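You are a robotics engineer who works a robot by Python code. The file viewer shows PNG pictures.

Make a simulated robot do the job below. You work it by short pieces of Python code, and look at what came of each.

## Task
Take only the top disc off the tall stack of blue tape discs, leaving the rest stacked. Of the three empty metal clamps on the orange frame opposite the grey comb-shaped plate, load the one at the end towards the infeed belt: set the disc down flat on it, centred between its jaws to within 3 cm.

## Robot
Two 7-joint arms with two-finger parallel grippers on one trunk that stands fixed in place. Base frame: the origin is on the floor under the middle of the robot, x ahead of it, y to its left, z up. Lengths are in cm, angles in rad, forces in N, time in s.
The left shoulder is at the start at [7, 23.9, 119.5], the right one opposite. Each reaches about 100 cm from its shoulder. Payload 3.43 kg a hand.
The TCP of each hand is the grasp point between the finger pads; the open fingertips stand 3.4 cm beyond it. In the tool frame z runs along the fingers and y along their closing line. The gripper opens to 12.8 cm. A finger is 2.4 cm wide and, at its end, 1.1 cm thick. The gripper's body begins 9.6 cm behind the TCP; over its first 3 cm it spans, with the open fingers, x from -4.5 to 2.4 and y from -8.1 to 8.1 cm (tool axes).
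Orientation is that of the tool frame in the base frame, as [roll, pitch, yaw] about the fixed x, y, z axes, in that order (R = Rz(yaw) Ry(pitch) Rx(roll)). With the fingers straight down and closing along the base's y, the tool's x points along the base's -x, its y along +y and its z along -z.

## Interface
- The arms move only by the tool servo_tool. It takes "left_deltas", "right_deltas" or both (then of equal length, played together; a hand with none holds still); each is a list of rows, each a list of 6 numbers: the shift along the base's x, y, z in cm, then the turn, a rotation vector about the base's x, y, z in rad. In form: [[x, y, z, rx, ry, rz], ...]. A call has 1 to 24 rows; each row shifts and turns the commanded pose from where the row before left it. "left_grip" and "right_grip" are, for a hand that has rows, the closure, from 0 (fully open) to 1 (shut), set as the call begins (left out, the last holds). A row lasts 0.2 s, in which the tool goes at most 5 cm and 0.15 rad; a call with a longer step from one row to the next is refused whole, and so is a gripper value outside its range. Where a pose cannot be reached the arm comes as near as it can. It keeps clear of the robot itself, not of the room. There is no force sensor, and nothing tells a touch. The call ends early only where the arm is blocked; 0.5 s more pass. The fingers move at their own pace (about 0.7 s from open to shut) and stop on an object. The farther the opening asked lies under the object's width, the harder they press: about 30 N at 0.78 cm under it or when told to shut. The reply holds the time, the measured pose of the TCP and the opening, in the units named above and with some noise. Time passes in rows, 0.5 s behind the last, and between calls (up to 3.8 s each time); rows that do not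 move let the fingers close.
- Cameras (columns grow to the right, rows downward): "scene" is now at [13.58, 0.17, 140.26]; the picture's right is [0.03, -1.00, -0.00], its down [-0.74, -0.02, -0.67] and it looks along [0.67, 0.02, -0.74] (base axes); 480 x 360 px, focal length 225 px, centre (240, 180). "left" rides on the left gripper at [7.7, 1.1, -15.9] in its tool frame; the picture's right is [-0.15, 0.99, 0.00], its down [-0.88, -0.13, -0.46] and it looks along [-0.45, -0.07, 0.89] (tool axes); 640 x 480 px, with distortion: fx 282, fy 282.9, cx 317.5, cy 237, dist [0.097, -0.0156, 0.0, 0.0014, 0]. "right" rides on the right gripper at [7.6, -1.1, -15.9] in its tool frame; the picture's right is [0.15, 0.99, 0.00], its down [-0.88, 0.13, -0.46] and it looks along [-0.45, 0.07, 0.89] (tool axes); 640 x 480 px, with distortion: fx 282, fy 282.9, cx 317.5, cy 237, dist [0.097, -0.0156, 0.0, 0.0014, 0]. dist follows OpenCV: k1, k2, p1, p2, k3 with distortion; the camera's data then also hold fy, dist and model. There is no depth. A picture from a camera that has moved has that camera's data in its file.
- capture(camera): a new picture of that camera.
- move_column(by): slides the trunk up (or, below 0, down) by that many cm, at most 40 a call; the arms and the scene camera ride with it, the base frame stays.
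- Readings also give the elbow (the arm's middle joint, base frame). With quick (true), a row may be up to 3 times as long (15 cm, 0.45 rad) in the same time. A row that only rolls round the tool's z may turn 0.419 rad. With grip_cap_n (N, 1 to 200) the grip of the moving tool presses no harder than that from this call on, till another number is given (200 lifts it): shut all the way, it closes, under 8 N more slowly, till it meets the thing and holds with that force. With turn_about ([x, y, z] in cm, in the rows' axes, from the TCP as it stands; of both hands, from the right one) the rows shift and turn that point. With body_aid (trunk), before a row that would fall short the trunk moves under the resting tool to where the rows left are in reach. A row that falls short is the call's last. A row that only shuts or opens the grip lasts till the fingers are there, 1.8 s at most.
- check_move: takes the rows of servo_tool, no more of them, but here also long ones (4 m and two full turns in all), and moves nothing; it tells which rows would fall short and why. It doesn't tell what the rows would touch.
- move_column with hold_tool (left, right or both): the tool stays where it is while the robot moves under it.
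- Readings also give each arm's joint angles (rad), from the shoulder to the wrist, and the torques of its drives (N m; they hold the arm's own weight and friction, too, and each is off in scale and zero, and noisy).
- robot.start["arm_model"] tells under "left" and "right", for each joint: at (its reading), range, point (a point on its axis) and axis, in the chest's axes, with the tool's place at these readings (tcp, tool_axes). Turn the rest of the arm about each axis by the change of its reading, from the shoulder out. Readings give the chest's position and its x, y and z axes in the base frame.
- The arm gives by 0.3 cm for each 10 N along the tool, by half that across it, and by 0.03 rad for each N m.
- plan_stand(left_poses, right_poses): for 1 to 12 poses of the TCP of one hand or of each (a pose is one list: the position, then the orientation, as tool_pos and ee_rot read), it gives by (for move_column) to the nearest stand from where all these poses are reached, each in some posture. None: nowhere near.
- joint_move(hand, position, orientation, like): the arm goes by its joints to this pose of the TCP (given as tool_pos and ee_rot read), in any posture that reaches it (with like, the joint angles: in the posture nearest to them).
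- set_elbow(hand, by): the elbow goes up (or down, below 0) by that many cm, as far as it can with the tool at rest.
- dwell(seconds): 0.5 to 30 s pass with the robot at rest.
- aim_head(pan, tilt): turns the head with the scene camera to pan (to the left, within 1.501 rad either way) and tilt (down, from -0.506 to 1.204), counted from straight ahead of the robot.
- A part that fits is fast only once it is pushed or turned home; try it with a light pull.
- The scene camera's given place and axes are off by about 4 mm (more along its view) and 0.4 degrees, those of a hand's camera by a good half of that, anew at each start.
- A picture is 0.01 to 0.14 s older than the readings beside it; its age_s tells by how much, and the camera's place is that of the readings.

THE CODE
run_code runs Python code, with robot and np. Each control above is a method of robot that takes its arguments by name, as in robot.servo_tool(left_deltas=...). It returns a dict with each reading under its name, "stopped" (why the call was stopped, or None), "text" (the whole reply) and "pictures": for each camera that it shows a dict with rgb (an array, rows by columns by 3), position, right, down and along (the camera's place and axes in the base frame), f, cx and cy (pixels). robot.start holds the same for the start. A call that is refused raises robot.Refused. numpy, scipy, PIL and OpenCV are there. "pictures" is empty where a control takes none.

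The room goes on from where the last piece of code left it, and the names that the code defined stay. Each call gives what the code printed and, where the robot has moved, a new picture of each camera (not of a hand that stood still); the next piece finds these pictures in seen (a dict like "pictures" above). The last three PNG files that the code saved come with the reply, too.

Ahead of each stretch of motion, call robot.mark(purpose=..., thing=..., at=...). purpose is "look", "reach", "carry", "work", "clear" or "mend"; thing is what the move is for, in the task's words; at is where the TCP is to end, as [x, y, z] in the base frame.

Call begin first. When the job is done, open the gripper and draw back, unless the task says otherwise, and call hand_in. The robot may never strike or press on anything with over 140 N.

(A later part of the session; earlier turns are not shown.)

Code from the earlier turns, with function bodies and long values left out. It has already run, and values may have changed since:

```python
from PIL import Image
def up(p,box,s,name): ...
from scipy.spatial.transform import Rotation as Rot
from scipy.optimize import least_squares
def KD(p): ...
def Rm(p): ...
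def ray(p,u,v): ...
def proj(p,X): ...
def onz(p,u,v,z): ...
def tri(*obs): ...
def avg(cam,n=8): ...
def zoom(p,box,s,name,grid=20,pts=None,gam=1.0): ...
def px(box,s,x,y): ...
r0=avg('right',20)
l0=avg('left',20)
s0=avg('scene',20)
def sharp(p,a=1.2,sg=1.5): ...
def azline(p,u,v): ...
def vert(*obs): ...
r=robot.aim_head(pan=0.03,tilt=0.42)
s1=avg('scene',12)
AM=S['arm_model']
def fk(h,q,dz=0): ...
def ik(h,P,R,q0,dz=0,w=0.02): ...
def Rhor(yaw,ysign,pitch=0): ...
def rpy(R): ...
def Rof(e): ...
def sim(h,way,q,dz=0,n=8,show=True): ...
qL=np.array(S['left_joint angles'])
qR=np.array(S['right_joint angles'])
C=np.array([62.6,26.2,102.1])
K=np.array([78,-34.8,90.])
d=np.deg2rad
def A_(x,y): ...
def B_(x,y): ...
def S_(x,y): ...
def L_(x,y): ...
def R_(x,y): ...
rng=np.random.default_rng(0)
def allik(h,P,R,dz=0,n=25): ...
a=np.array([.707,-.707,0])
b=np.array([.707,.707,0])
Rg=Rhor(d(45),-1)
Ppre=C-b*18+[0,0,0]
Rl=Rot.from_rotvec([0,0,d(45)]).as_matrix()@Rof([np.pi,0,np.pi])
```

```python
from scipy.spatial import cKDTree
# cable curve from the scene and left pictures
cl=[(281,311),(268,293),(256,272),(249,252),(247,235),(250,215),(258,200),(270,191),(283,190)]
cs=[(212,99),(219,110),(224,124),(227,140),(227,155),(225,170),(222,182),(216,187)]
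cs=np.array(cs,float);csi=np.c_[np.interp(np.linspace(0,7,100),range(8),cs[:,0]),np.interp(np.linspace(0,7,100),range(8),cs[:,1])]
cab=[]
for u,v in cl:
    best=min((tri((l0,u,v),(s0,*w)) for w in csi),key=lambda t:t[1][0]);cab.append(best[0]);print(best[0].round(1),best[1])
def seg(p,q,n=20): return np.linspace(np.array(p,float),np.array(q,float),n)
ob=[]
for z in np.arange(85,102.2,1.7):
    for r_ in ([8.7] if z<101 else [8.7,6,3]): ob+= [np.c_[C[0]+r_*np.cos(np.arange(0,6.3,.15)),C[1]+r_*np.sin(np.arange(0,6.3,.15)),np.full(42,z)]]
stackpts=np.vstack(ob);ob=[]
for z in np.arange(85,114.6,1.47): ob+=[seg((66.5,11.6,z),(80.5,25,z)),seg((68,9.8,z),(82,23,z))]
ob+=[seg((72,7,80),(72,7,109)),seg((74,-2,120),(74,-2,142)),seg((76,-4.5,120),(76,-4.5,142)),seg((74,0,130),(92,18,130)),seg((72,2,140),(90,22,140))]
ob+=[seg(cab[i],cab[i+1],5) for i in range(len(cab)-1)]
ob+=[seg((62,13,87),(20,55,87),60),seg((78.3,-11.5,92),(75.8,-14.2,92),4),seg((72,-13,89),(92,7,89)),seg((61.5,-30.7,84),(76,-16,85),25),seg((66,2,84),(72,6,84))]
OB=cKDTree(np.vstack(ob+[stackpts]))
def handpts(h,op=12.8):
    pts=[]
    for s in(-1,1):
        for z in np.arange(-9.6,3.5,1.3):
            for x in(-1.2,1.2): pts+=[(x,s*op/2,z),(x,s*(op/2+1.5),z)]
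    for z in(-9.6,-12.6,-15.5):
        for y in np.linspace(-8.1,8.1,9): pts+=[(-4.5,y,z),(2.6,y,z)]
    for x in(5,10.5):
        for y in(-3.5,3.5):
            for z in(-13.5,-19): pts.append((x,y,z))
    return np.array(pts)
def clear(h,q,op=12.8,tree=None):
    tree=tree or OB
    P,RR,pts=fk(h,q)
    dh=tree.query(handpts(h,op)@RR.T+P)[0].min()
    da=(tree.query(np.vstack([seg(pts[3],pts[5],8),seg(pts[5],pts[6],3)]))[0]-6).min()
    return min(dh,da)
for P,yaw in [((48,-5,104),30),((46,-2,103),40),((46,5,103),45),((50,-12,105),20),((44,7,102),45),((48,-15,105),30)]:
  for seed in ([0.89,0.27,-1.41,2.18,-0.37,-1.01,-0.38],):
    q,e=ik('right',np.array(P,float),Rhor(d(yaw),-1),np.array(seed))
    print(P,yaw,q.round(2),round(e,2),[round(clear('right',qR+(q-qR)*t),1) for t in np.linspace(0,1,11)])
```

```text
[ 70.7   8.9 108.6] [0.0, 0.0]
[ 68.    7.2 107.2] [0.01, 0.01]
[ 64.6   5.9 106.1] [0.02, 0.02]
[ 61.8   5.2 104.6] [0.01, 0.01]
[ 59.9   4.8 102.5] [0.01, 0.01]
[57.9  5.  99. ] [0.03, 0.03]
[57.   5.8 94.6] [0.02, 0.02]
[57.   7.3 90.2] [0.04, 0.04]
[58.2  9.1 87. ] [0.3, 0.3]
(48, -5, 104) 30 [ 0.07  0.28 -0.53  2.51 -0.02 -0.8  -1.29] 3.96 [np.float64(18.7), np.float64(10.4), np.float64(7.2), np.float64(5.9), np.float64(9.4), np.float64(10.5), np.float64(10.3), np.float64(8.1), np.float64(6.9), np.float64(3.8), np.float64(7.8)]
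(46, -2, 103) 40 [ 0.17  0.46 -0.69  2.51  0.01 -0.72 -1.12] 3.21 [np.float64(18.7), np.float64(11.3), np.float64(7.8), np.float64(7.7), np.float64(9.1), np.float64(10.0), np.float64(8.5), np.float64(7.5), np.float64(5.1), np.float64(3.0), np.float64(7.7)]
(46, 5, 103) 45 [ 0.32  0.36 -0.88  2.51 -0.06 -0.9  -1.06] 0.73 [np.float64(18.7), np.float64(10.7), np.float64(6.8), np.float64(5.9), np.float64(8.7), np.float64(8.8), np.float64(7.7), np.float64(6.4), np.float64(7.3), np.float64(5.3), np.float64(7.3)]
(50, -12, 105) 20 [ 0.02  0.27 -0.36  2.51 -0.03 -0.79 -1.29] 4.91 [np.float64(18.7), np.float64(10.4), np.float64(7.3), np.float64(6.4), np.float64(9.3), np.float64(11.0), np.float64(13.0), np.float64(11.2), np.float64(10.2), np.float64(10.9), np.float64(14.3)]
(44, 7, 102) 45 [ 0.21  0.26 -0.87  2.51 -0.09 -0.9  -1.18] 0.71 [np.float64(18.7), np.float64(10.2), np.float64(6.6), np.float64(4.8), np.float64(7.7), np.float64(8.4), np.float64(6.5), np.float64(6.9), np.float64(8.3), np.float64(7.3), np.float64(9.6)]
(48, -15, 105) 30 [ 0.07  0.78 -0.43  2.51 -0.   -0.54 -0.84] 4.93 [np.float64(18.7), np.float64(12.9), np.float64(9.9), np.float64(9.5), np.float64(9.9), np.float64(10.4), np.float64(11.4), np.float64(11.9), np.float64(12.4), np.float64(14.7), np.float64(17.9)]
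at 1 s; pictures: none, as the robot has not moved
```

```python
Rd=Rof([np.pi,0,np.pi])
res=[]
for dist in (19,21):
 for seed in ([0.89,0.27,-1.41,2.18,-0.37,-1.01,-0.38],[0.47,0.1,-0.97,2.18,-0.14,-0.86,-1.04]):
  qp,e=ik('right',C-b*dist,Rg,np.array(seed))
  print(dist,qp.round(2),fk('right',qp)[2][3].round(0))
  for P in [(52,-24,118),(48,-20,115),(45,-22,112),(50,-15,112),(45,-12,112)]:
    for rv in [(0,0,0),(0.4,0,0),(0.6,0,0)]:
        Rw=Rot.from_rotvec(rv).as_matrix()@Rd
        q=sim('right',[(np.array(P,float),Rw)],qR,n=3,show=False)
        cs_=[clear('right',q+(qp-q)*t,5) for t in np.linspace(0,1,11)]
        path=np.array([fk('right',q+(qp-q)*t)[0] for t in np.linspace(0,1,11)])
        res.append((round(min(cs_),1),dist,seed[0],P,rv,np.round(cs_,0).tolist(),round(np.linalg.norm(np.diff(path,axis=0),axis=1).sum()),q.round(2)))
res.sort(key=lambda t:-t[0])
for t in res[:25]: print(t)
```

```text
19 [ 0.84  0.35 -1.43  2.34 -0.41 -1.08 -0.4 ] [ 38. -36.  92.]
19 [ 0.4   0.19 -0.97  2.34 -0.15 -0.92 -1.05] [ 25. -29.  81.]
21 [ 0.82  0.38 -1.44  2.4  -0.42 -1.1  -0.41] [ 37. -37.  92.]
21 [ 0.38  0.22 -0.97  2.4  -0.15 -0.93 -1.05] [ 24. -31.  81.]
(np.float64(9.0), 21, 0.47, (45, -22, 112), (0, 0, 0), [27.0, 22.0, 22.0, 21.0, 20.0, 18.0, 16.0, 15.0, 13.0, 9.0, 9.0], 68, array([ 1.9 ,  0.85, -1.48,  2.2 , -1.19,  1.71, -1.76]))
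(np.float64(9.0), 21, 0.47, (45, -12, 112), (0, 0, 0), [20.0, 20.0, 21.0, 21.0, 20.0, 19.0, 17.0, 16.0, 13.0, 9.0, 9.0], 68, array([ 1.91,  0.6 , -1.49,  2.15, -1.19,  1.64, -1.57]))
(np.float64(8.8), 21, 0.47, (48, -20, 115), (0, 0, 0), [24.0, 19.0, 20.0, 20.0, 19.0, 16.0, 14.0, 14.0, 12.0, 9.0, 9.0], 66, array([ 1.93,  0.77, -1.47,  2.07, -1.17,  1.75, -1.79]))
(np.float64(8.8), 21, 0.47, (45, -12, 112), (0.4, 0, 0), [20.0, 20.0, 22.0, 22.0, 20.0, 17.0, 15.0, 14.0, 12.0, 9.0, 9.0], 56, array([ 1.78,  0.83, -1.38,  2.22, -1.19,  1.36, -1.71]))
(np.float64(8.6), 21, 0.47, (45, -22, 112), (0.4, 0, 0), [27.0, 22.0, 21.0, 22.0, 19.0, 16.0, 14.0, 12.0, 11.0, 9.0, 9.0], 55, array([ 1.78,  1.07, -1.38,  2.2 , -1.11,  1.44, -1.96]))
(np.float64(8.6), 21, 0.47, (50, -15, 112), (0, 0, 0), [19.0, 15.0, 18.0, 18.0, 17.0, 16.0, 14.0, 14.0, 12.0, 9.0, 9.0], 66, array([ 1.87,  0.65, -1.49,  2.02, -1.24,  1.69, -1.74]))
(np.float64(8.6), 21, 0.47, (45, -12, 112), (0.6, 0, 0), [20.0, 20.0, 23.0, 21.0, 19.0, 17.0, 14.0, 13.0, 12.0, 9.0, 9.0], 49, array([ 1.7 ,  0.94, -1.34,  2.25, -1.16,  1.19, -1.81]))
(np.float64(8.4), 21, 0.47, (45, -22, 112), (0.6, 0, 0), [27.0, 22.0, 21.0, 21.0, 19.0, 15.0, 12.0, 11.0, 11.0, 8.0, 9.0], 50, array([ 1.71,  1.17, -1.36,  2.2 , -1.03,  1.28, -2.09]))
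(np.float64(8.3), 21, 0.89, (45, -22, 112), (0, 0, 0), [27.0, 21.0, 20.0, 19.0, 17.0, 15.0, 14.0, 14.0, 12.0, 8.0, 9.0], 58, array([ 1.9 ,  0.85, -1.48,  2.2 , -1.19,  1.71, -1.76]))
(np.float64(8.3), 21, 0.89, (45, -12, 112), (0.6, 0, 0), [20.0, 19.0, 20.0, 20.0, 17.0, 14.0, 13.0, 12.0, 11.0, 8.0, 9.0], 42, array([ 1.7 ,  0.94, -1.34,  2.25, -1.16,  1.19, -1.81]))
(np.float64(8.3), 21, 0.47, (48, -20, 115), (0.4, 0, 0), [25.0, 20.0, 20.0, 21.0, 18.0, 16.0, 13.0, 12.0, 11.0, 8.0, 9.0], 54, array([ 1.81,  0.97, -1.36,  2.09, -1.09,  1.48, -1.95]))
(np.float64(8.2), 21, 0.89, (45, -22, 112), (0.4, 0, 0), [27.0, 22.0, 19.0, 19.0, 17.0, 14.0, 12.0, 11.0, 11.0, 8.0, 9.0], 48, array([ 1.78,  1.07, -1.38,  2.2 , -1.11,  1.44, -1.96]))
(np.float64(8.2), 21, 0.89, (45, -22, 112), (0.6, 0, 0), [27.0, 22.0, 19.0, 18.0, 17.0, 14.0, 11.0, 10.0, 10.0, 8.0, 9.0], 44, array([ 1.71,  1.17, -1.36,  2.2 , -1.03,  1.28, -2.09]))
(np.float64(8.2), 21, 0.89, (45, -12, 112), (0, 0, 0), [20.0, 18.0, 19.0, 19.0, 17.0, 16.0, 15.0, 15.0, 13.0, 8.0, 9.0], 56, array([ 1.91,  0.6 , -1.49,  2.15, -1.19,  1.64, -1.57]))
(np.float64(8.2), 21, 0.89, (45, -12, 112), (0.4, 0, 0), [20.0, 19.0, 21.0, 19.0, 17.0, 15.0, 14.0, 13.0, 11.0, 8.0, 9.0], 46, array([ 1.78,  0.83, -1.38,  2.22, -1.19,  1.36, -1.71]))
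(np.float64(8.1), 21, 0.47, (52, -24, 118), (0, 0, 0), [22.0, 19.0, 16.0, 17.0, 17.0, 14.0, 12.0, 12.0, 11.0, 8.0, 9.0], 66, array([ 1.95,  0.8 , -1.46,  1.91, -1.18,  1.83, -1.97]))
(np.float64(8.1), 21, 0.47, (48, -20, 115), (0.6, 0, 0), [25.0, 21.0, 19.0, 21.0, 18.0, 14.0, 12.0, 10.0, 10.0, 8.0, 9.0], 49, array([ 1.73,  1.07, -1.32,  2.09, -1.02,  1.33, -2.06]))
(np.float64(8.1), 21, 0.47, (50, -15, 112), (0.4, 0, 0), [19.0, 16.0, 18.0, 18.0, 17.0, 14.0, 12.0, 12.0, 11.0, 8.0, 9.0], 53, array([ 1.75,  0.86, -1.38,  2.07, -1.18,  1.41, -1.88]))
(np.float64(8.0), 21, 0.47, (50, -15, 112), (0.6, 0, 0), [19.0, 16.0, 17.0, 18.0, 16.0, 13.0, 11.0, 10.0, 10.0, 8.0, 9.0], 47, array([ 1.67,  0.95, -1.34,  2.09, -1.13,  1.26, -1.98]))
(np.float64(7.9), 21, 0.89, (48, -20, 115), (0, 0, 0), [24.0, 19.0, 17.0, 17.0, 16.0, 14.0, 13.0, 13.0, 11.0, 8.0, 9.0], 56, array([ 1.93,  0.77, -1.47,  2.07, -1.17,  1.75, -1.79]))
(np.float64(7.8), 21, 0.89, (48, -20, 115), (0.4, 0, 0), [25.0, 19.0, 17.0, 18.0, 16.0, 13.0, 11.0, 11.0, 10.0, 8.0, 9.0], 47, array([ 1.81,  0.97, -1.36,  2.09, -1.09,  1.48, -1.95]))
(np.float64(7.8), 21, 0.89, (48, -20, 115), (0.6, 0, 0), [25.0, 20.0, 18.0, 17.0, 17.0, 13.0, 10.0, 10.0, 10.0, 8.0, 9.0], 43, array([ 1.73,  1.07, -1.32,  2.09, -1.02,  1.33, -2.06]))
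(np.float64(7.7), 21, 0.89, (50, -15, 112), (0, 0, 0), [19.0, 14.0, 16.0, 15.0, 14.0, 13.0, 12.0, 13.0, 11.0, 8.0, 9.0], 55, array([ 1.87,  0.65, -1.49,  2.02, -1.24,  1.69, -1.74]))
(np.float64(7.7), 21, 0.89, (50, -15, 112), (0.4, 0, 0), [19.0, 15.0, 15.0, 17.0, 14.0, 12.0, 11.0, 11.0, 10.0, 8.0, 9.0], 45, array([ 1.75,  0.86, -1.38,  2.07, -1.18,  1.41, -1.88]))
(np.float64(7.7), 21, 0.89, (50, -15, 112), (0.6, 0, 0), [19.0, 16.0, 15.0, 17.0, 14.0, 12.0, 10.0, 10.0, 9.0, 8.0, 9.0], 41, array([ 1.67,  0.95, -1.34,  2.09, -1.13,  1.26, -1.98]))
at 1 s; pictures: none, as the robot has not moved
```

```python
def state(n=4):
    rs=[robot.capture(camera='scene') for i in range(n)]
    o={}
    for h in('left','right'):
        o[h]=(np.mean([r[h+'_tool_pos'] for r in rs],0),Rot.from_euler('xyz',[r[h+'_ee_rot'] for r in rs]).mean().as_matrix())
        o[h+'q']=np.mean([r[h+'_joint angles'] for r in rs],0);o[h+'op']=np.mean([r[h+'_opening'] for r in rs])
    o['chest']=rs[-1]['chest position']
    return o
def ease(n):
    t=np.linspace(0,1,n+1);return 0.5*t+0.5*(3*t**2-2*t**3)
def rows(p0,p1,n,via=None):
    (P0,R0),(P1,R1)=p0,p1;P1=np.array(P1,float)
    s=ease(n);rv=Rot.from_matrix(R1@R0.T).as_rotvec()
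    if via is None: Ps=P0+np.outer(s,P1-P0)
    else: Ps=np.outer((1-s)**2,P0)+np.outer(2*s*(1-s),via)+np.outer(s**2,P1)
    out=np.c_[np.diff(Ps,axis=0),np.outer(np.diff(s),rv)]
    assert np.linalg.norm(out[:,:3],axis=1).max()<5 and np.linalg.norm(out[:,3:],axis=1).max()<.15,(np.linalg.norm(out[:,:3],axis=1).max(),np.linalg.norm(out[:,3:],axis=1).max())
    return out.tolist()
st=state();print(st)
C=np.array([62.65,26.3,101.9])
PL=C+b*11+[0,0,3.4+3.5];PR=np.array([48,-15,113.]);RRw=Rot.from_rotvec([.5,0,0]).as_matrix()@Rd
rl=rows(st['left'],(PL,Rl),10,via=np.array([62,29,118.]));rr=rows(st['right'],(PR,RRw),10)
print(robot.check_move(left_deltas=rl,right_deltas=rr)['text'])
P,Rr=st['left'];q=st['leftq']
for row in rl:
    P=P+row[:3];Rr=Rot.from_rotvec(row[3:]).as_matrix()@Rr;q,e=ik('left',P,Rr,q);print(P.round(1),round(clear('left',q,6),1),round(e,2))
```

```text
Traceback (most recent call last):
  File "code15", line 20, in <module>
    st=state();print(st)
  File "code15", line 6, in state
    o[h]=(np.mean([r[h+'_tool_pos'] for r in rs],0),Rot.from_euler('xyz',[r[h+'_ee_rot'] for r in rs]).mean().as_matrix())
                   ~^^^^^^^^^^^^^^^
KeyError: 'left_tool_pos'
at 1 s; pictures: none, as the robot has not moved
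```

```python
c=robot.capture(camera='scene');print(c.keys(),c['text'])
def state(r):
    o={}
    for h in('left','right'):
        o[h]=(np.array(r[h+'_tool_pos'],float),Rof(r[h+'_ee_rot']))
        o[h+'q']=np.array(r[h+'_joint angles']);o[h+'op']=r[h+'_opening']
    return o
st=state(r)
C=np.array([62.65,26.3,101.9])
PL=C+b*11+[0,0,3.4+3.5];PR=np.array([48,-15,113.]);RRw=Rot.from_rotvec([.5,0,0]).as_matrix()@Rd
rl=rows(st['left'],(PL,Rl),10,via=np.array([62,29,118.]));rr=rows(st['right'],(PR,RRw),10)
print(robot.check_move(left_deltas=rl,right_deltas=rr)['text'])
P,Rr=st['left'];q=st['leftq']
for row in rl:
    P=P+row[:3];Rr=Rot.from_rotvec(row[3:]).as_matrix()@Rr;q,e=ik('left',P,Rr,q);print(P.round(1),round(clear('left',q,6),1),round(e,2))
```

```text
dict_keys(['stopped', 'text', 'taken', 'pictures']) taken
every row is in reach
[ 50.8  19.2 125.8] 16.7 0.0
[ 53.   21.1 124.2] 14.4 0.0
[ 55.5  23.2 122.3] 12.4 0.0
[ 58.2  25.4 120.2] 11.4 0.0
[ 60.9  27.5 117.9] 10.7 0.0
[ 63.5  29.4 115.7] 10.3 0.0
[ 65.8  31.1 113.5] 8.2 0.0
[ 67.8  32.4 111.6] 6.2 0.0
[ 69.3  33.4 110. ] 4.6 0.0
[ 70.4  34.1 108.8] 3.8 0.0
at 1 s; pictures: scene
```

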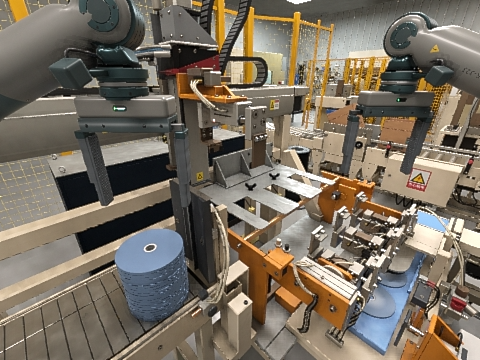

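```python
zoom(s1,(0,80,200,300),5,'a.png',10,gam=0.8)
zoom(s0,(0,0,200,220),5,'b.png',10,gam=0.8)
zoom(l0,(380,0,640,340),3.5,'c.png',20,gam=0.8)
```

```text
at 1 s; pictures: a.png, b.png, c.png
```

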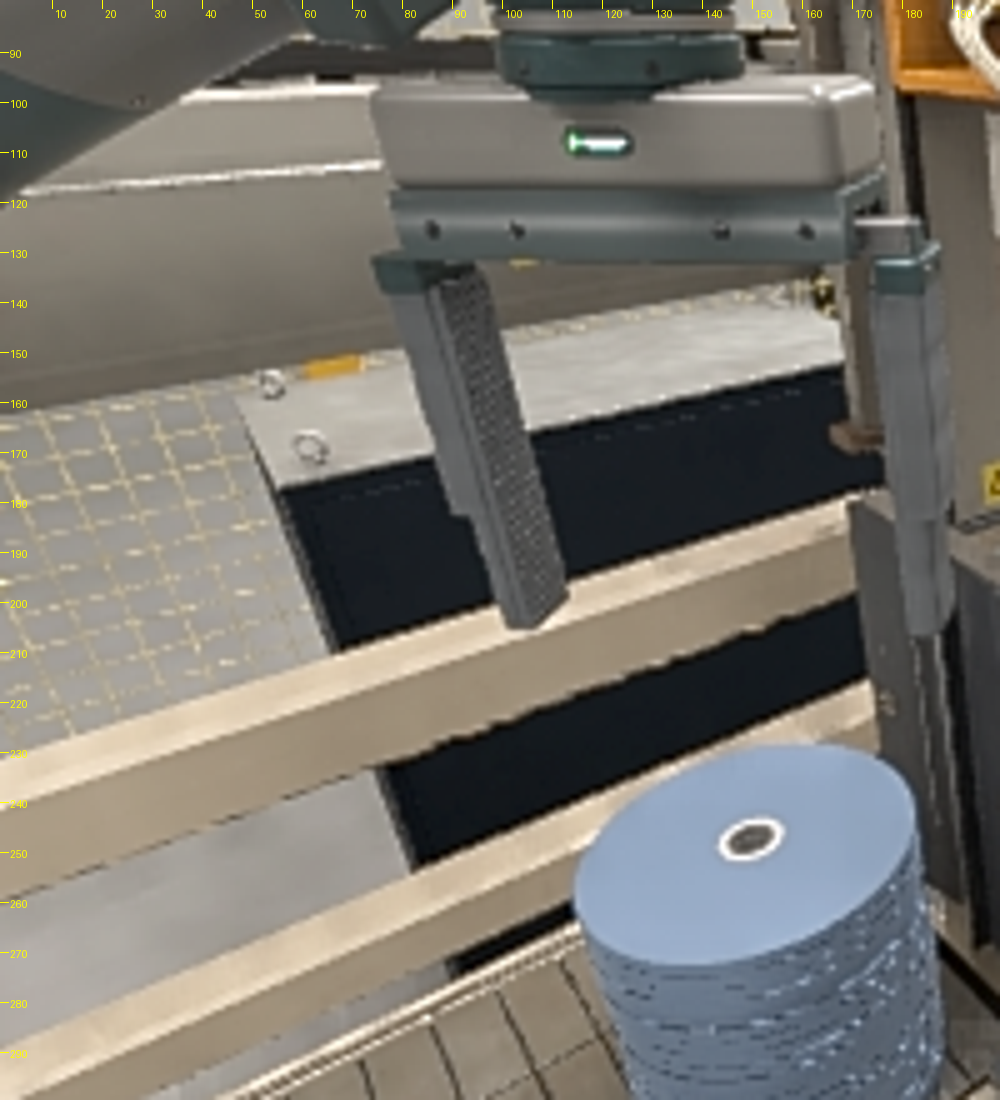

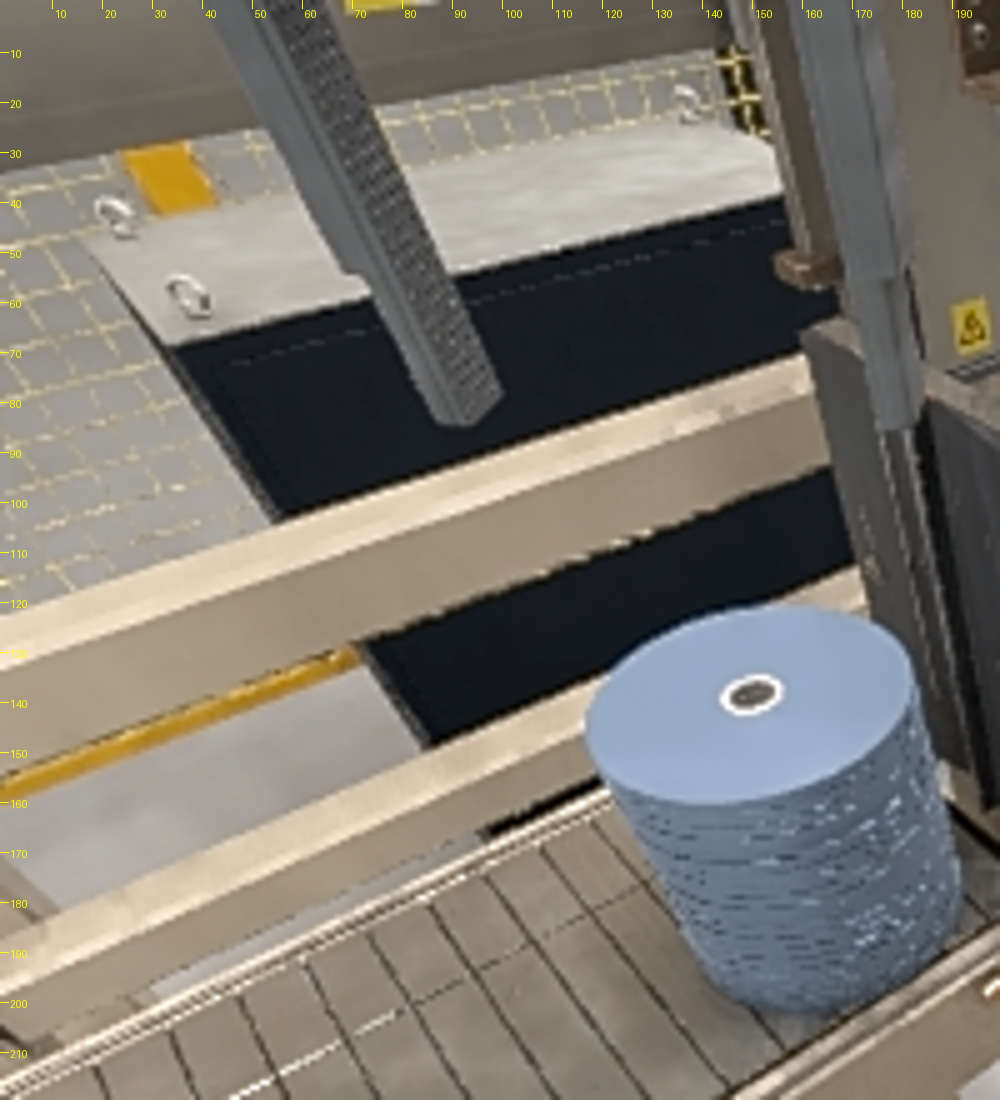

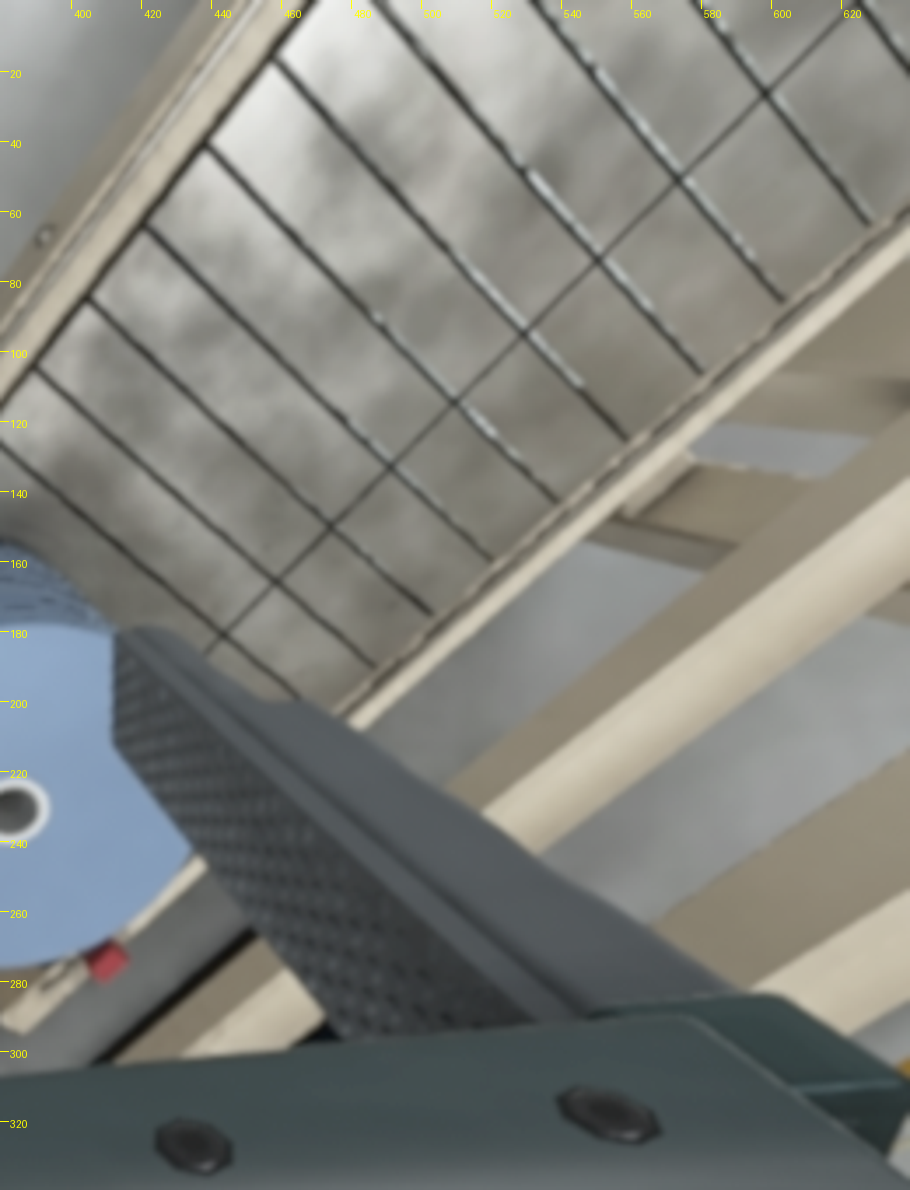

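```python
def line3(pa,pts_a,pb,pts_b):
    oa,d1=ray(pa,*pts_a[0]);_,d2=ray(pa,*pts_a[1]);n=np.cross(d1,d2)
    out=[]
    for uv in pts_b:
        o,dd=ray(pb,*uv);X=o+dd*((oa-o)@n)/(dd@n);out.append((X.round(1),'b',round((X-C)@b,1)))
    return out
A=lambda x,y:px((0,80),5,x,y);B=lambda x,y:px((0,0),5,x,y);L=lambda x,y:px((380,0),3.5,x,y)
print('upper beam',line3(s0,[B(0,668),B(810,395)],l0,[L(750,985),L(908,890)]))
print('lower beam',line3(s0,[B(0,992),B(585,715)],l0,[L(485,808),L(908,478)]))
print('gantry',line3(s0,[B(0,170),B(715,47)],s1,[A(0,412),A(810,282)]))
```

```text
upper beam [(array([78.3, 61.3, 99.9]), 'b', np.float64(35.8)), (array([73.7, 66.5, 99.7]), 'b', np.float64(36.3))]
lower beam [(array([76.9, 59.8, 82.3]), 'b', np.float64(33.8)), (array([60.3, 79.1, 80.3]), 'b', np.float64(35.7))]
gantry [(array([ 71.9,  68.6, 122.7]), 'b', np.float64(36.4)), (array([ 98.3,  32.3, 124. ]), 'b', np.float64(29.4))]
at 1 s; pictures: none, as the robot has not moved
```

```python
robot.mark(purpose='reach',thing='top blue tape disc (far rim, to slide it out)',at=PL.round(1).tolist())
r=robot.servo_tool(left_deltas=rl,right_deltas=rr,left_grip=0.69,right_grip=0.69);print(r['text'])
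st=state(r)
qp,e=ik('right',C-b*20.5,Rg,np.array([0.84,0.35,-1.43,2.34,-0.41,-1.08,-0.4]))
q=st['rightq'];print(qp.round(2),[round(clear('right',q+(qp-q)*t,4),1) for t in np.linspace(0,1,11)])
l1=avg('left',10);r1=avg('right',10)
```

```text
time: 4.5
left_tool_pos: [70.14, 33.98, 108.76]
left_ee_rot: [3.14, 0.002, -2.358]
left_opening: 3.98
left_joint angles: [1.866, 0.721, -1.735, 1.314, 1.773, -1.658, 1.367]
left_joint torques: [28.82, -3.3, 8.8, -2.0, -0.1, 0.07, 0.17]
left_elbow: [39.82, 49.73, 128.77]
right_tool_pos: [47.91, -15.03, 113.02]
right_ee_rot: [2.643, -0.002, 3.142]
right_opening: 3.91
right_joint angles: [1.883, 0.939, -1.529, 2.147, -1.087, 1.243, -1.923]
right_joint torques: [14.16, -3.07, 10.93, -2.88, -0.18, -0.33, -0.19]
right_elbow: [33.6, -56.51, 128.2]
left joints allow a turn about the tool's z of: [4.363, -1.571]
right joints allow a turn about the tool's z of: [5.411, -1.047]
trunk travel left (down, up): [-67.5, 26.5]
chest position: [0.5, -0.0, 119.38]
chest axes: [[1.0, 0.0, -0.0041], [0.0, 1.0, 0.0], [0.0041, 0.0, 1.0]]
head pan, tilt: [0.03, 0.421]
[ 0.83  0.37 -1.44  2.38 -0.42 -1.09 -0.41] [np.float64(21.1), np.float64(17.5), np.float64(17.0), np.float64(18.2), np.float64(15.0), np.float64(12.3), np.float64(10.6), np.float64(10.5), np.float64(9.7), np.float64(7.5), np.float64(8.4)]
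at 5 s; pictures: scene, right, left
```

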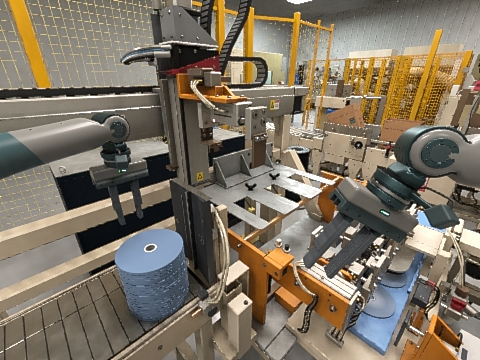

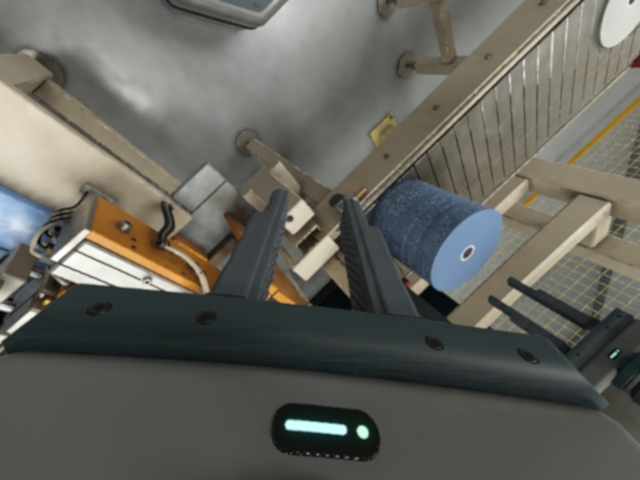

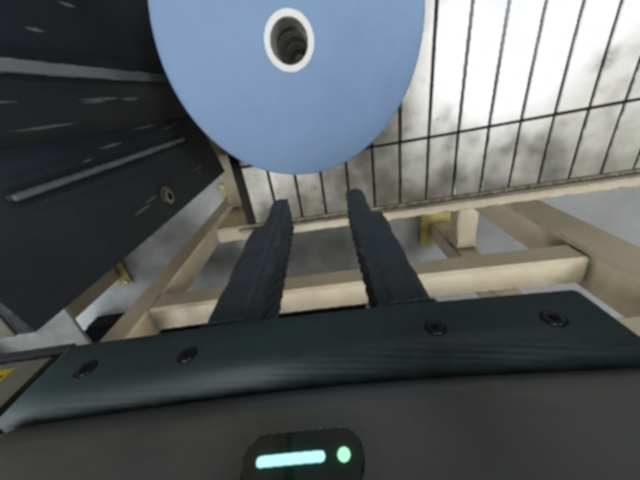

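```python
Ppre=C-b*20.5
robot.mark(purpose='reach',thing='top blue tape disc (near rim, to pinch it)',at=Ppre.round(1).tolist())
r=robot.joint_move(hand='right',position=Ppre.tolist(),orientation=rpy(Rg).tolist(),like=qp.tolist());print(r['text'])
st=state(r)
l2=avg('left',10);r2=avg('right',16);s2=avg('scene',8)
Image.fromarray(np.rot90(r2['rgb'],1)).resize((960,1280),Image.BICUBIC).save('a.png')
```

```text
time: 10.0
left_tool_pos: [70.17, 34.15, 108.71]
left_ee_rot: [3.14, 0.0, -2.358]
left_opening: 3.98
left_joint angles: [1.864, 0.721, -1.737, 1.316, 1.773, -1.655, 1.368]
left_joint torques: [28.56, -3.61, 9.25, -2.39, -0.08, 0.13, 0.2]
left_elbow: [40.17, 49.7, 129.06]
right_tool_pos: [48.21, 11.84, 102.04]
right_ee_rot: [-1.571, 0.001, -0.787]
right_opening: 3.91
right_joint angles: [1.436, 0.253, -2.091, 2.386, -0.543, -1.459, 0.267]
right_joint torques: [15.98, -0.53, 9.03, 2.04, -1.26, -0.16, -0.25]
right_elbow: [48.67, -32.14, 112.34]
trunk travel left (down, up): [-67.5, 26.5]
chest position: [0.61, 0.16, 119.79]
chest axes: [[1.0, 0.0, -0.0043], [0.0, 1.0, -0.0011], [0.0043, 0.0011, 1.0]]
head pan, tilt: [0.03, 0.421]
at 10 s; pictures: scene, right, a.png
```

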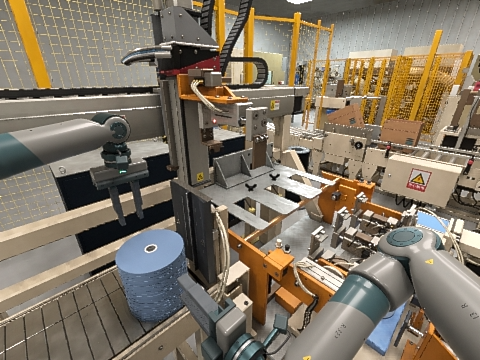

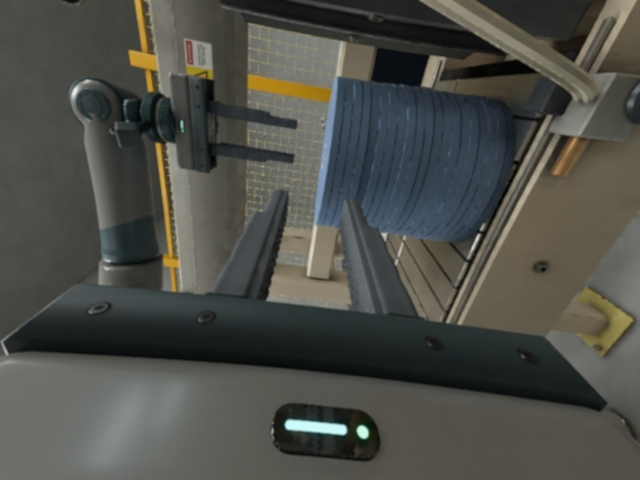

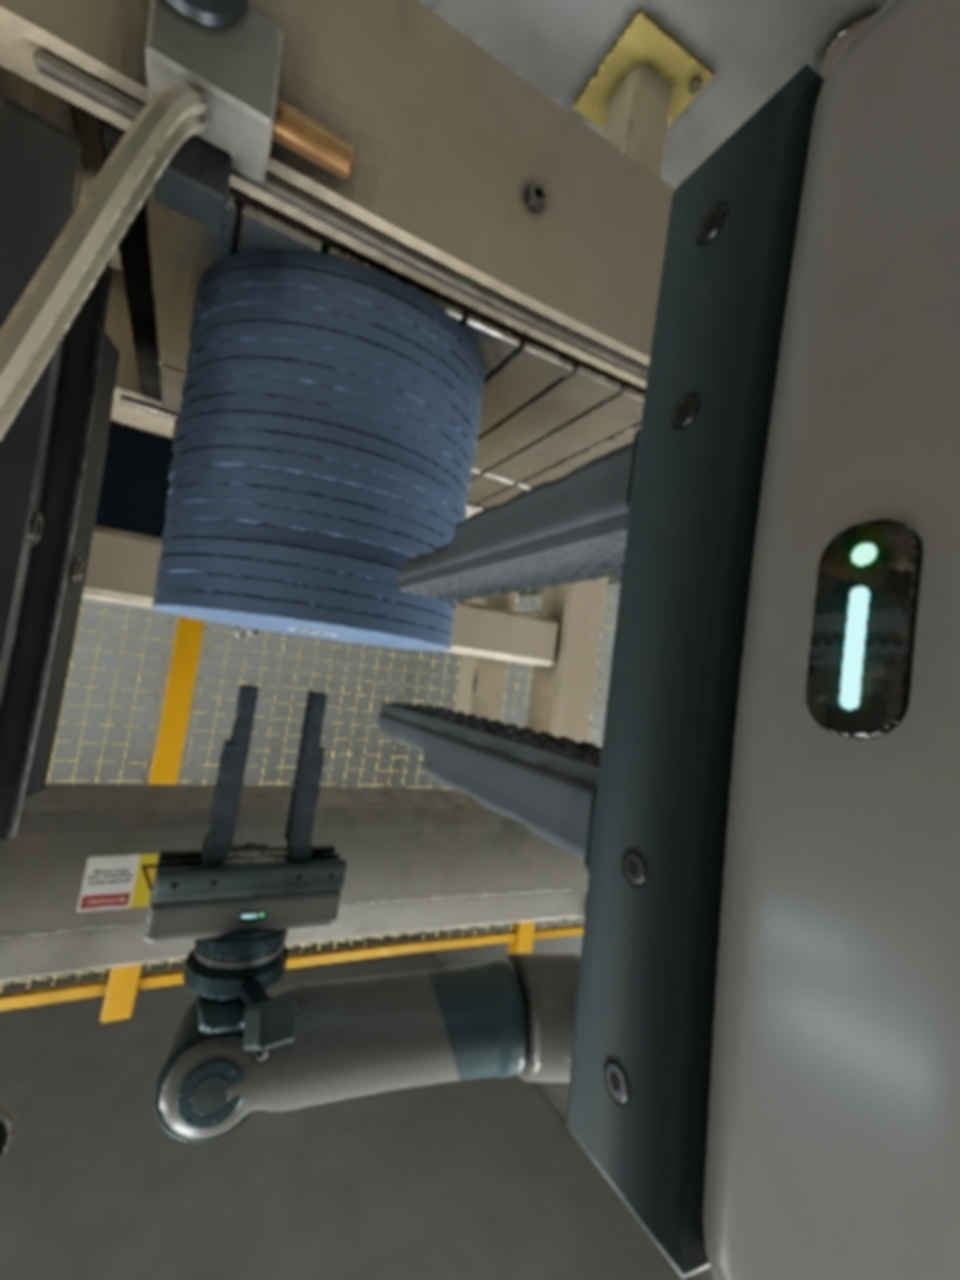

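```python
r2=avg('right',30)
zoom(r2,(270,65,400,235),8,'a.png',10,gam=0.7)
zoom(l2,(130,0,440,240),4,'b.png',20,gam=0.9)
print({k:np.round(r2[k],4) for k in ['position','right','down','along']})
print({k:np.round(l2[k],4) for k in ['position','right','down','along']})
print({k:np.round(l1[k],4) for k in ['position','right','down','along']})
```

```text
{'position': array([ 42.36,  -4.88, 103.  ]), 'right': array([ 0.1029, -0.1022, -0.9894]), 'down': array([-0.9444,  0.3023, -0.1295]), 'along': array([ 0.3123,  0.9477, -0.0655])}
{'position': array([ 64.19,  29.44, 124.71]), 'right': array([-0.5937,  0.8047,  0.0031]), 'down': array([0.7176, 0.5277, 0.4544]), 'along': array([ 0.364 ,  0.2721, -0.8907])}
{'position': array([ 63.88,  29.44, 124.75]), 'right': array([-0.5935,  0.8049,  0.0022]), 'down': array([0.7168, 0.5273, 0.4562]), 'along': array([ 0.3661,  0.2723, -0.8898])}
at 10 s; pictures: a.png, b.png
```

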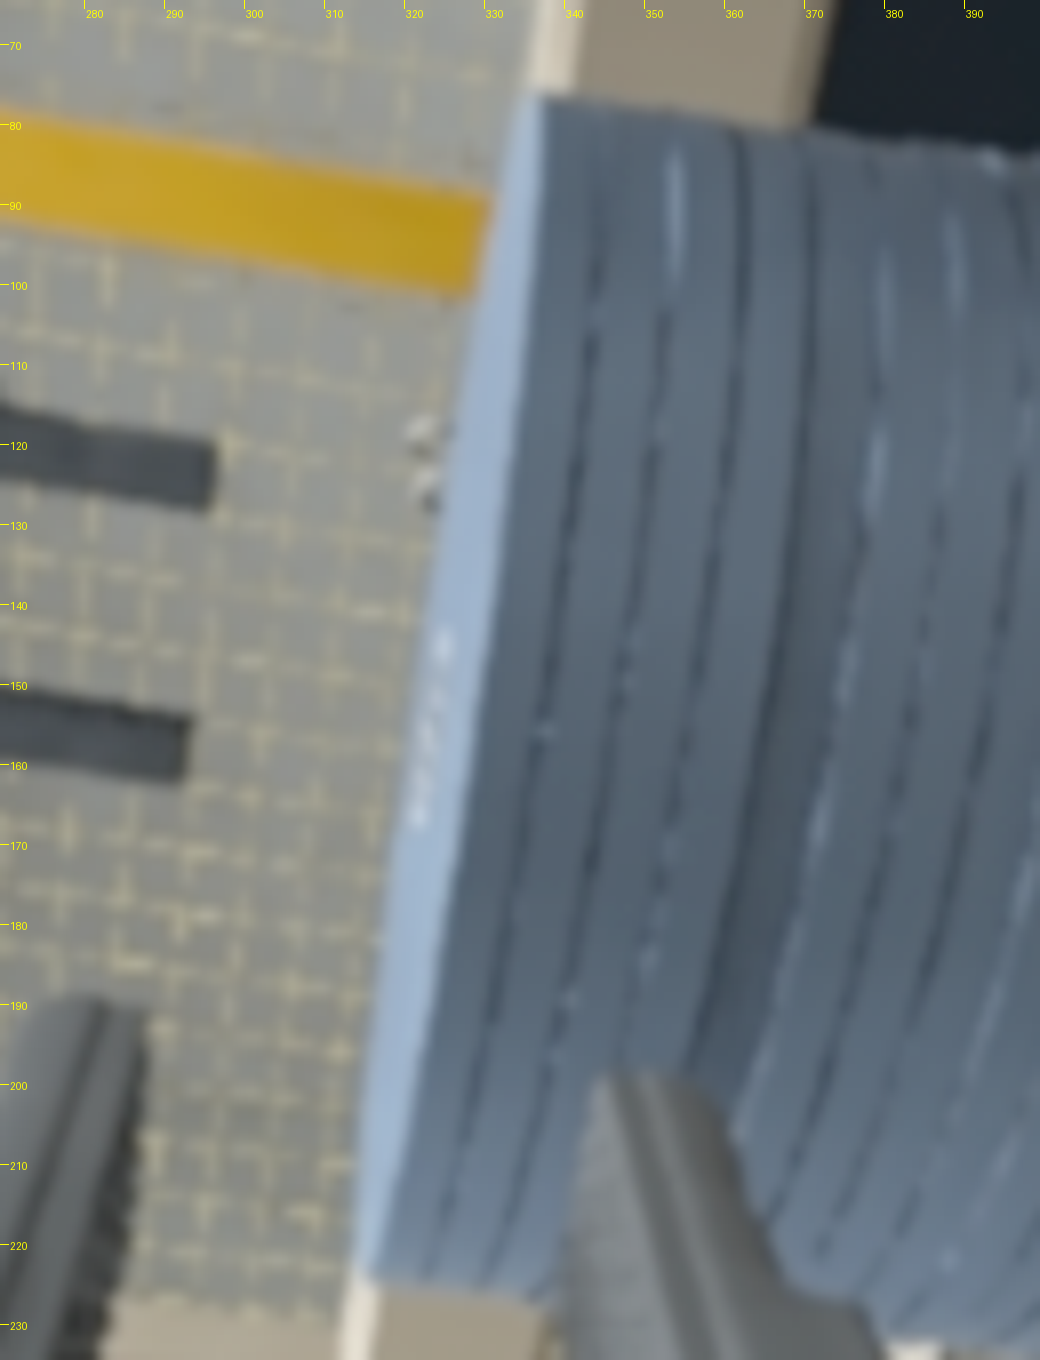

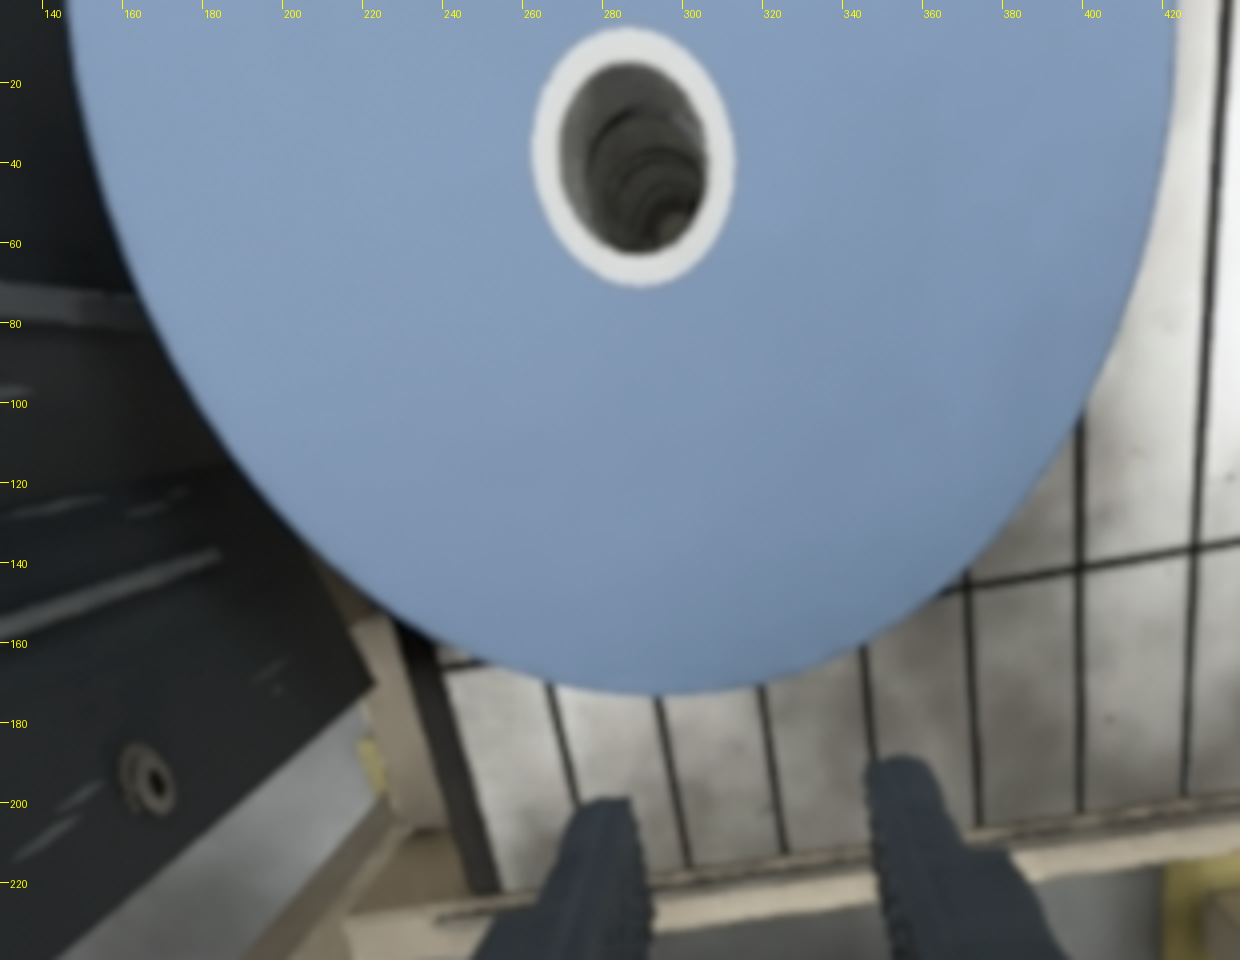

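```python
from scipy.ndimage import map_coordinates, gaussian_filter
def edgepts(p,c,rad,angs,win=4,minstr=4):
    g=p['rgb'].astype(float);out=[]
    for t in angs:
        X=np.array([[c[0]+rad*np.cos(t+e),c[1]+rad*np.sin(t+e),c[2]] for e in(0,.01)])
        uv=proj(p,X);tg=uv[1]-uv[0];tg/=np.linalg.norm(tg);n=np.array([tg[1],-tg[0]])
        if not(6<uv[0,0]<g.shape[1]-6 and 6<uv[0,1]<g.shape[0]-6):continue
        s=np.arange(-win,win+.01,.1);pp=uv[0]+np.outer(s,n)
        pr=np.stack([map_coordinates(g[...,k],[pp[:,1],pp[:,0]],order=3) for k in range(3)],1)
        gr=np.linalg.norm(np.gradient(pr,axis=0),axis=1)*10;i=gr.argmax()
        if gr[i]>minstr and 2<i<len(s)-3: out.append(pp[i])
    return np.array(out)
def circ_on(p,pts,z):
    X=np.array([onz(p,u,v,z) for u,v in pts])
    s=least_squares(lambda w:np.hypot(X[:,0]-w[0],X[:,1]-w[1])-w[2],[X[:,0].mean(),X[:,1].mean(),8],loss='soft_l1',f_scale=.03)
    return s.x,np.median(abs(s.fun))
E={}
for n,p,win in[('l0',l0,4),('l1',l1,9),('l2',l2,9),('s0',s0,2.5),('s1',s1,2.5),('s2',s2,2.5),('r1',r1,4)]:
    E[n]=edgepts(p,C,8.6,np.arange(0,6.28,.08),win)
    print(n,len(E[n]),[(z,circ_on(p,E[n],z)[0].round(2).tolist()) for z in(101.5,102)],circ_on(p,E[n],102)[1].round(3))
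print(np.abs(l1['rgb'].astype(float)-l2['rgb']).mean())
# right camera: heights on the cylinder
def oncyl(p,u,v,c,rad,far=False):
    o,dd=ray(p,u,v);e=o[:2]-c[:2];A=dd[:2]@dd[:2];B=2*e@dd[:2];Cc=e@e-rad**2
    t=(-B+(1 if far else -1)*np.sqrt(B*B-4*A*Cc))/(2*A);return o+t*dd
Z=lambda x,y:px((270,65),8,x,y)
for n,pts in {'top near':[(533,280),(500,560),(478,720),(440,960),(405,1150)],'l1':[(592,340),(573,500),(550,690),(497,1000),(470,1130)],'l2':[(665,340),(628,650),(593,860),(545,1120)],'l3':[(738,330),(718,520),(660,890)],'l4':[(808,350),(790,580),(738,890)]}.items():
    print(n,[oncyl(r2,*Z(*w),C,8.6)[2].round(2) for w in pts])
print('far',[oncyl(r2,*Z(*w),C,8.6,True)[2].round(2) for w in [(485,260),(448,470),(420,650),(392,850),(370,1050)]])
PLm,RLm=st['left']
for w in [(217,447),(213,512),(194,718),(187,783)]:
    o,dd=ray(r2,*Z(*w));t=((PLm-b*1.2-o)@b)/(dd@b);X=o+t*dd;print('tip',X.round(2),((X-PLm)@a).round(2))
print(PLm-[0,0,3.4])
```

```text
l0 73 [(101.5, [62.86, 26.38, 8.73]), (102, [62.6, 26.29, 8.63])] 0.029
l1 41 [(101.5, [62.86, 26.33, 8.77]), (102, [62.89, 26.4, 8.58])] 0.015
l2 41 [(101.5, [63.07, 26.26, 8.78]), (102, [63.09, 26.33, 8.6])] 0.022
s0 75 [(101.5, [63.31, 26.51, 8.83]), (102, [62.67, 26.17, 8.72])] 0.057
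s1 71 [(101.5, [62.95, 26.39, 8.76]), (102, [62.38, 26.08, 8.66])] 0.038
s2 69 [(101.5, [62.96, 26.39, 8.77]), (102, [62.4, 26.08, 8.67])] 0.031
r1 33 [(101.5, [62.99, 26.93, 9.06]), (102, [62.54, 25.92, 8.88])] 0.467
1.3785264756944444
top near [np.float64(101.07), np.float64(101.1), np.float64(101.1), np.float64(101.12), np.float64(101.14)]
l1 [np.float64(100.29), np.float64(100.32), np.float64(100.29), np.float64(100.32), np.float64(100.33)]
l2 [np.float64(99.39), np.float64(99.42), np.float64(99.44), np.float64(99.39)]
l3 [np.float64(98.48), np.float64(98.54), np.float64(98.56)]
l4 [np.float64(97.6), np.float64(97.58), np.float64(97.6)]
far [np.float64(101.3), np.float64(101.28), np.float64(101.28), np.float64(101.27), np.float64(101.22)]
tip [ 71.84  30.79 105.54] 3.56
tip [ 71.05  31.57 105.5 ] 2.44
tip [ 68.38  34.24 105.47] -1.33
tip [ 67.48  35.14 105.48] -2.6
[ 70.17  34.15 105.31]
at 10 s; pictures: none, as the robot has not moved
```

```python
o,d1=ray(r2,*Z(560,97));o,d2=ray(r2,*Z(390,1281))
a1=np.arctan2(d1[1],d1[0]);a2=np.arctan2(d2[1],d2[0]);print(np.rad2deg([a1,a2]))
for dist in(37.0,37.3,37.6): print(o[:2]+dist*np.array([np.cos((a1+a2)/2),np.sin((a1+a2)/2)]),dist*np.sin(abs(a2-a1)/2))
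for n,p in[('l1',l1),('l2',l2),('l0',l0),('s2',s2),('s0',s0)]: print(n,circ_on(p,E[n],101.2)[0].round(2))
# fingertip corners in the hand cameras
def tips(P,R,op): return np.array([P+R@np.array([x,s*(op/2+t),3.4]) for s in(-1,1) for t in(0,1.1) for x in(1.2,-1.2)])
zoom(l2,(250,160,390,240),8,'a.png',10,pts=proj(l2,tips(*st['left'],3.98)),gam=.6)
zoom(r2,(250,160,390,240),8,'b.png',10,pts=proj(r2,tips(*st['right'],3.91)),gam=.6)
zoom(r2,(160,60,320,190),7,'c.png',10,pts=proj(r2,tips(*st['left'],3.98)),gam=.7)
```

```text
[42.61985141 69.25337671]
[63.08405963 25.77148206] 8.522374424170572
[63.25209255 26.02000759] 8.591474757339522
[63.42012546 26.26853312] 8.660575090508473
l1 [62.85 26.29  8.88]
l2 [63.05 26.22  8.9 ]
l0 [63.01 26.43  8.8 ]
s2 [63.3  26.57  8.84]
s0 [63.7  26.72  8.9 ]
at 10 s; pictures: a.png, b.png, c.png
```

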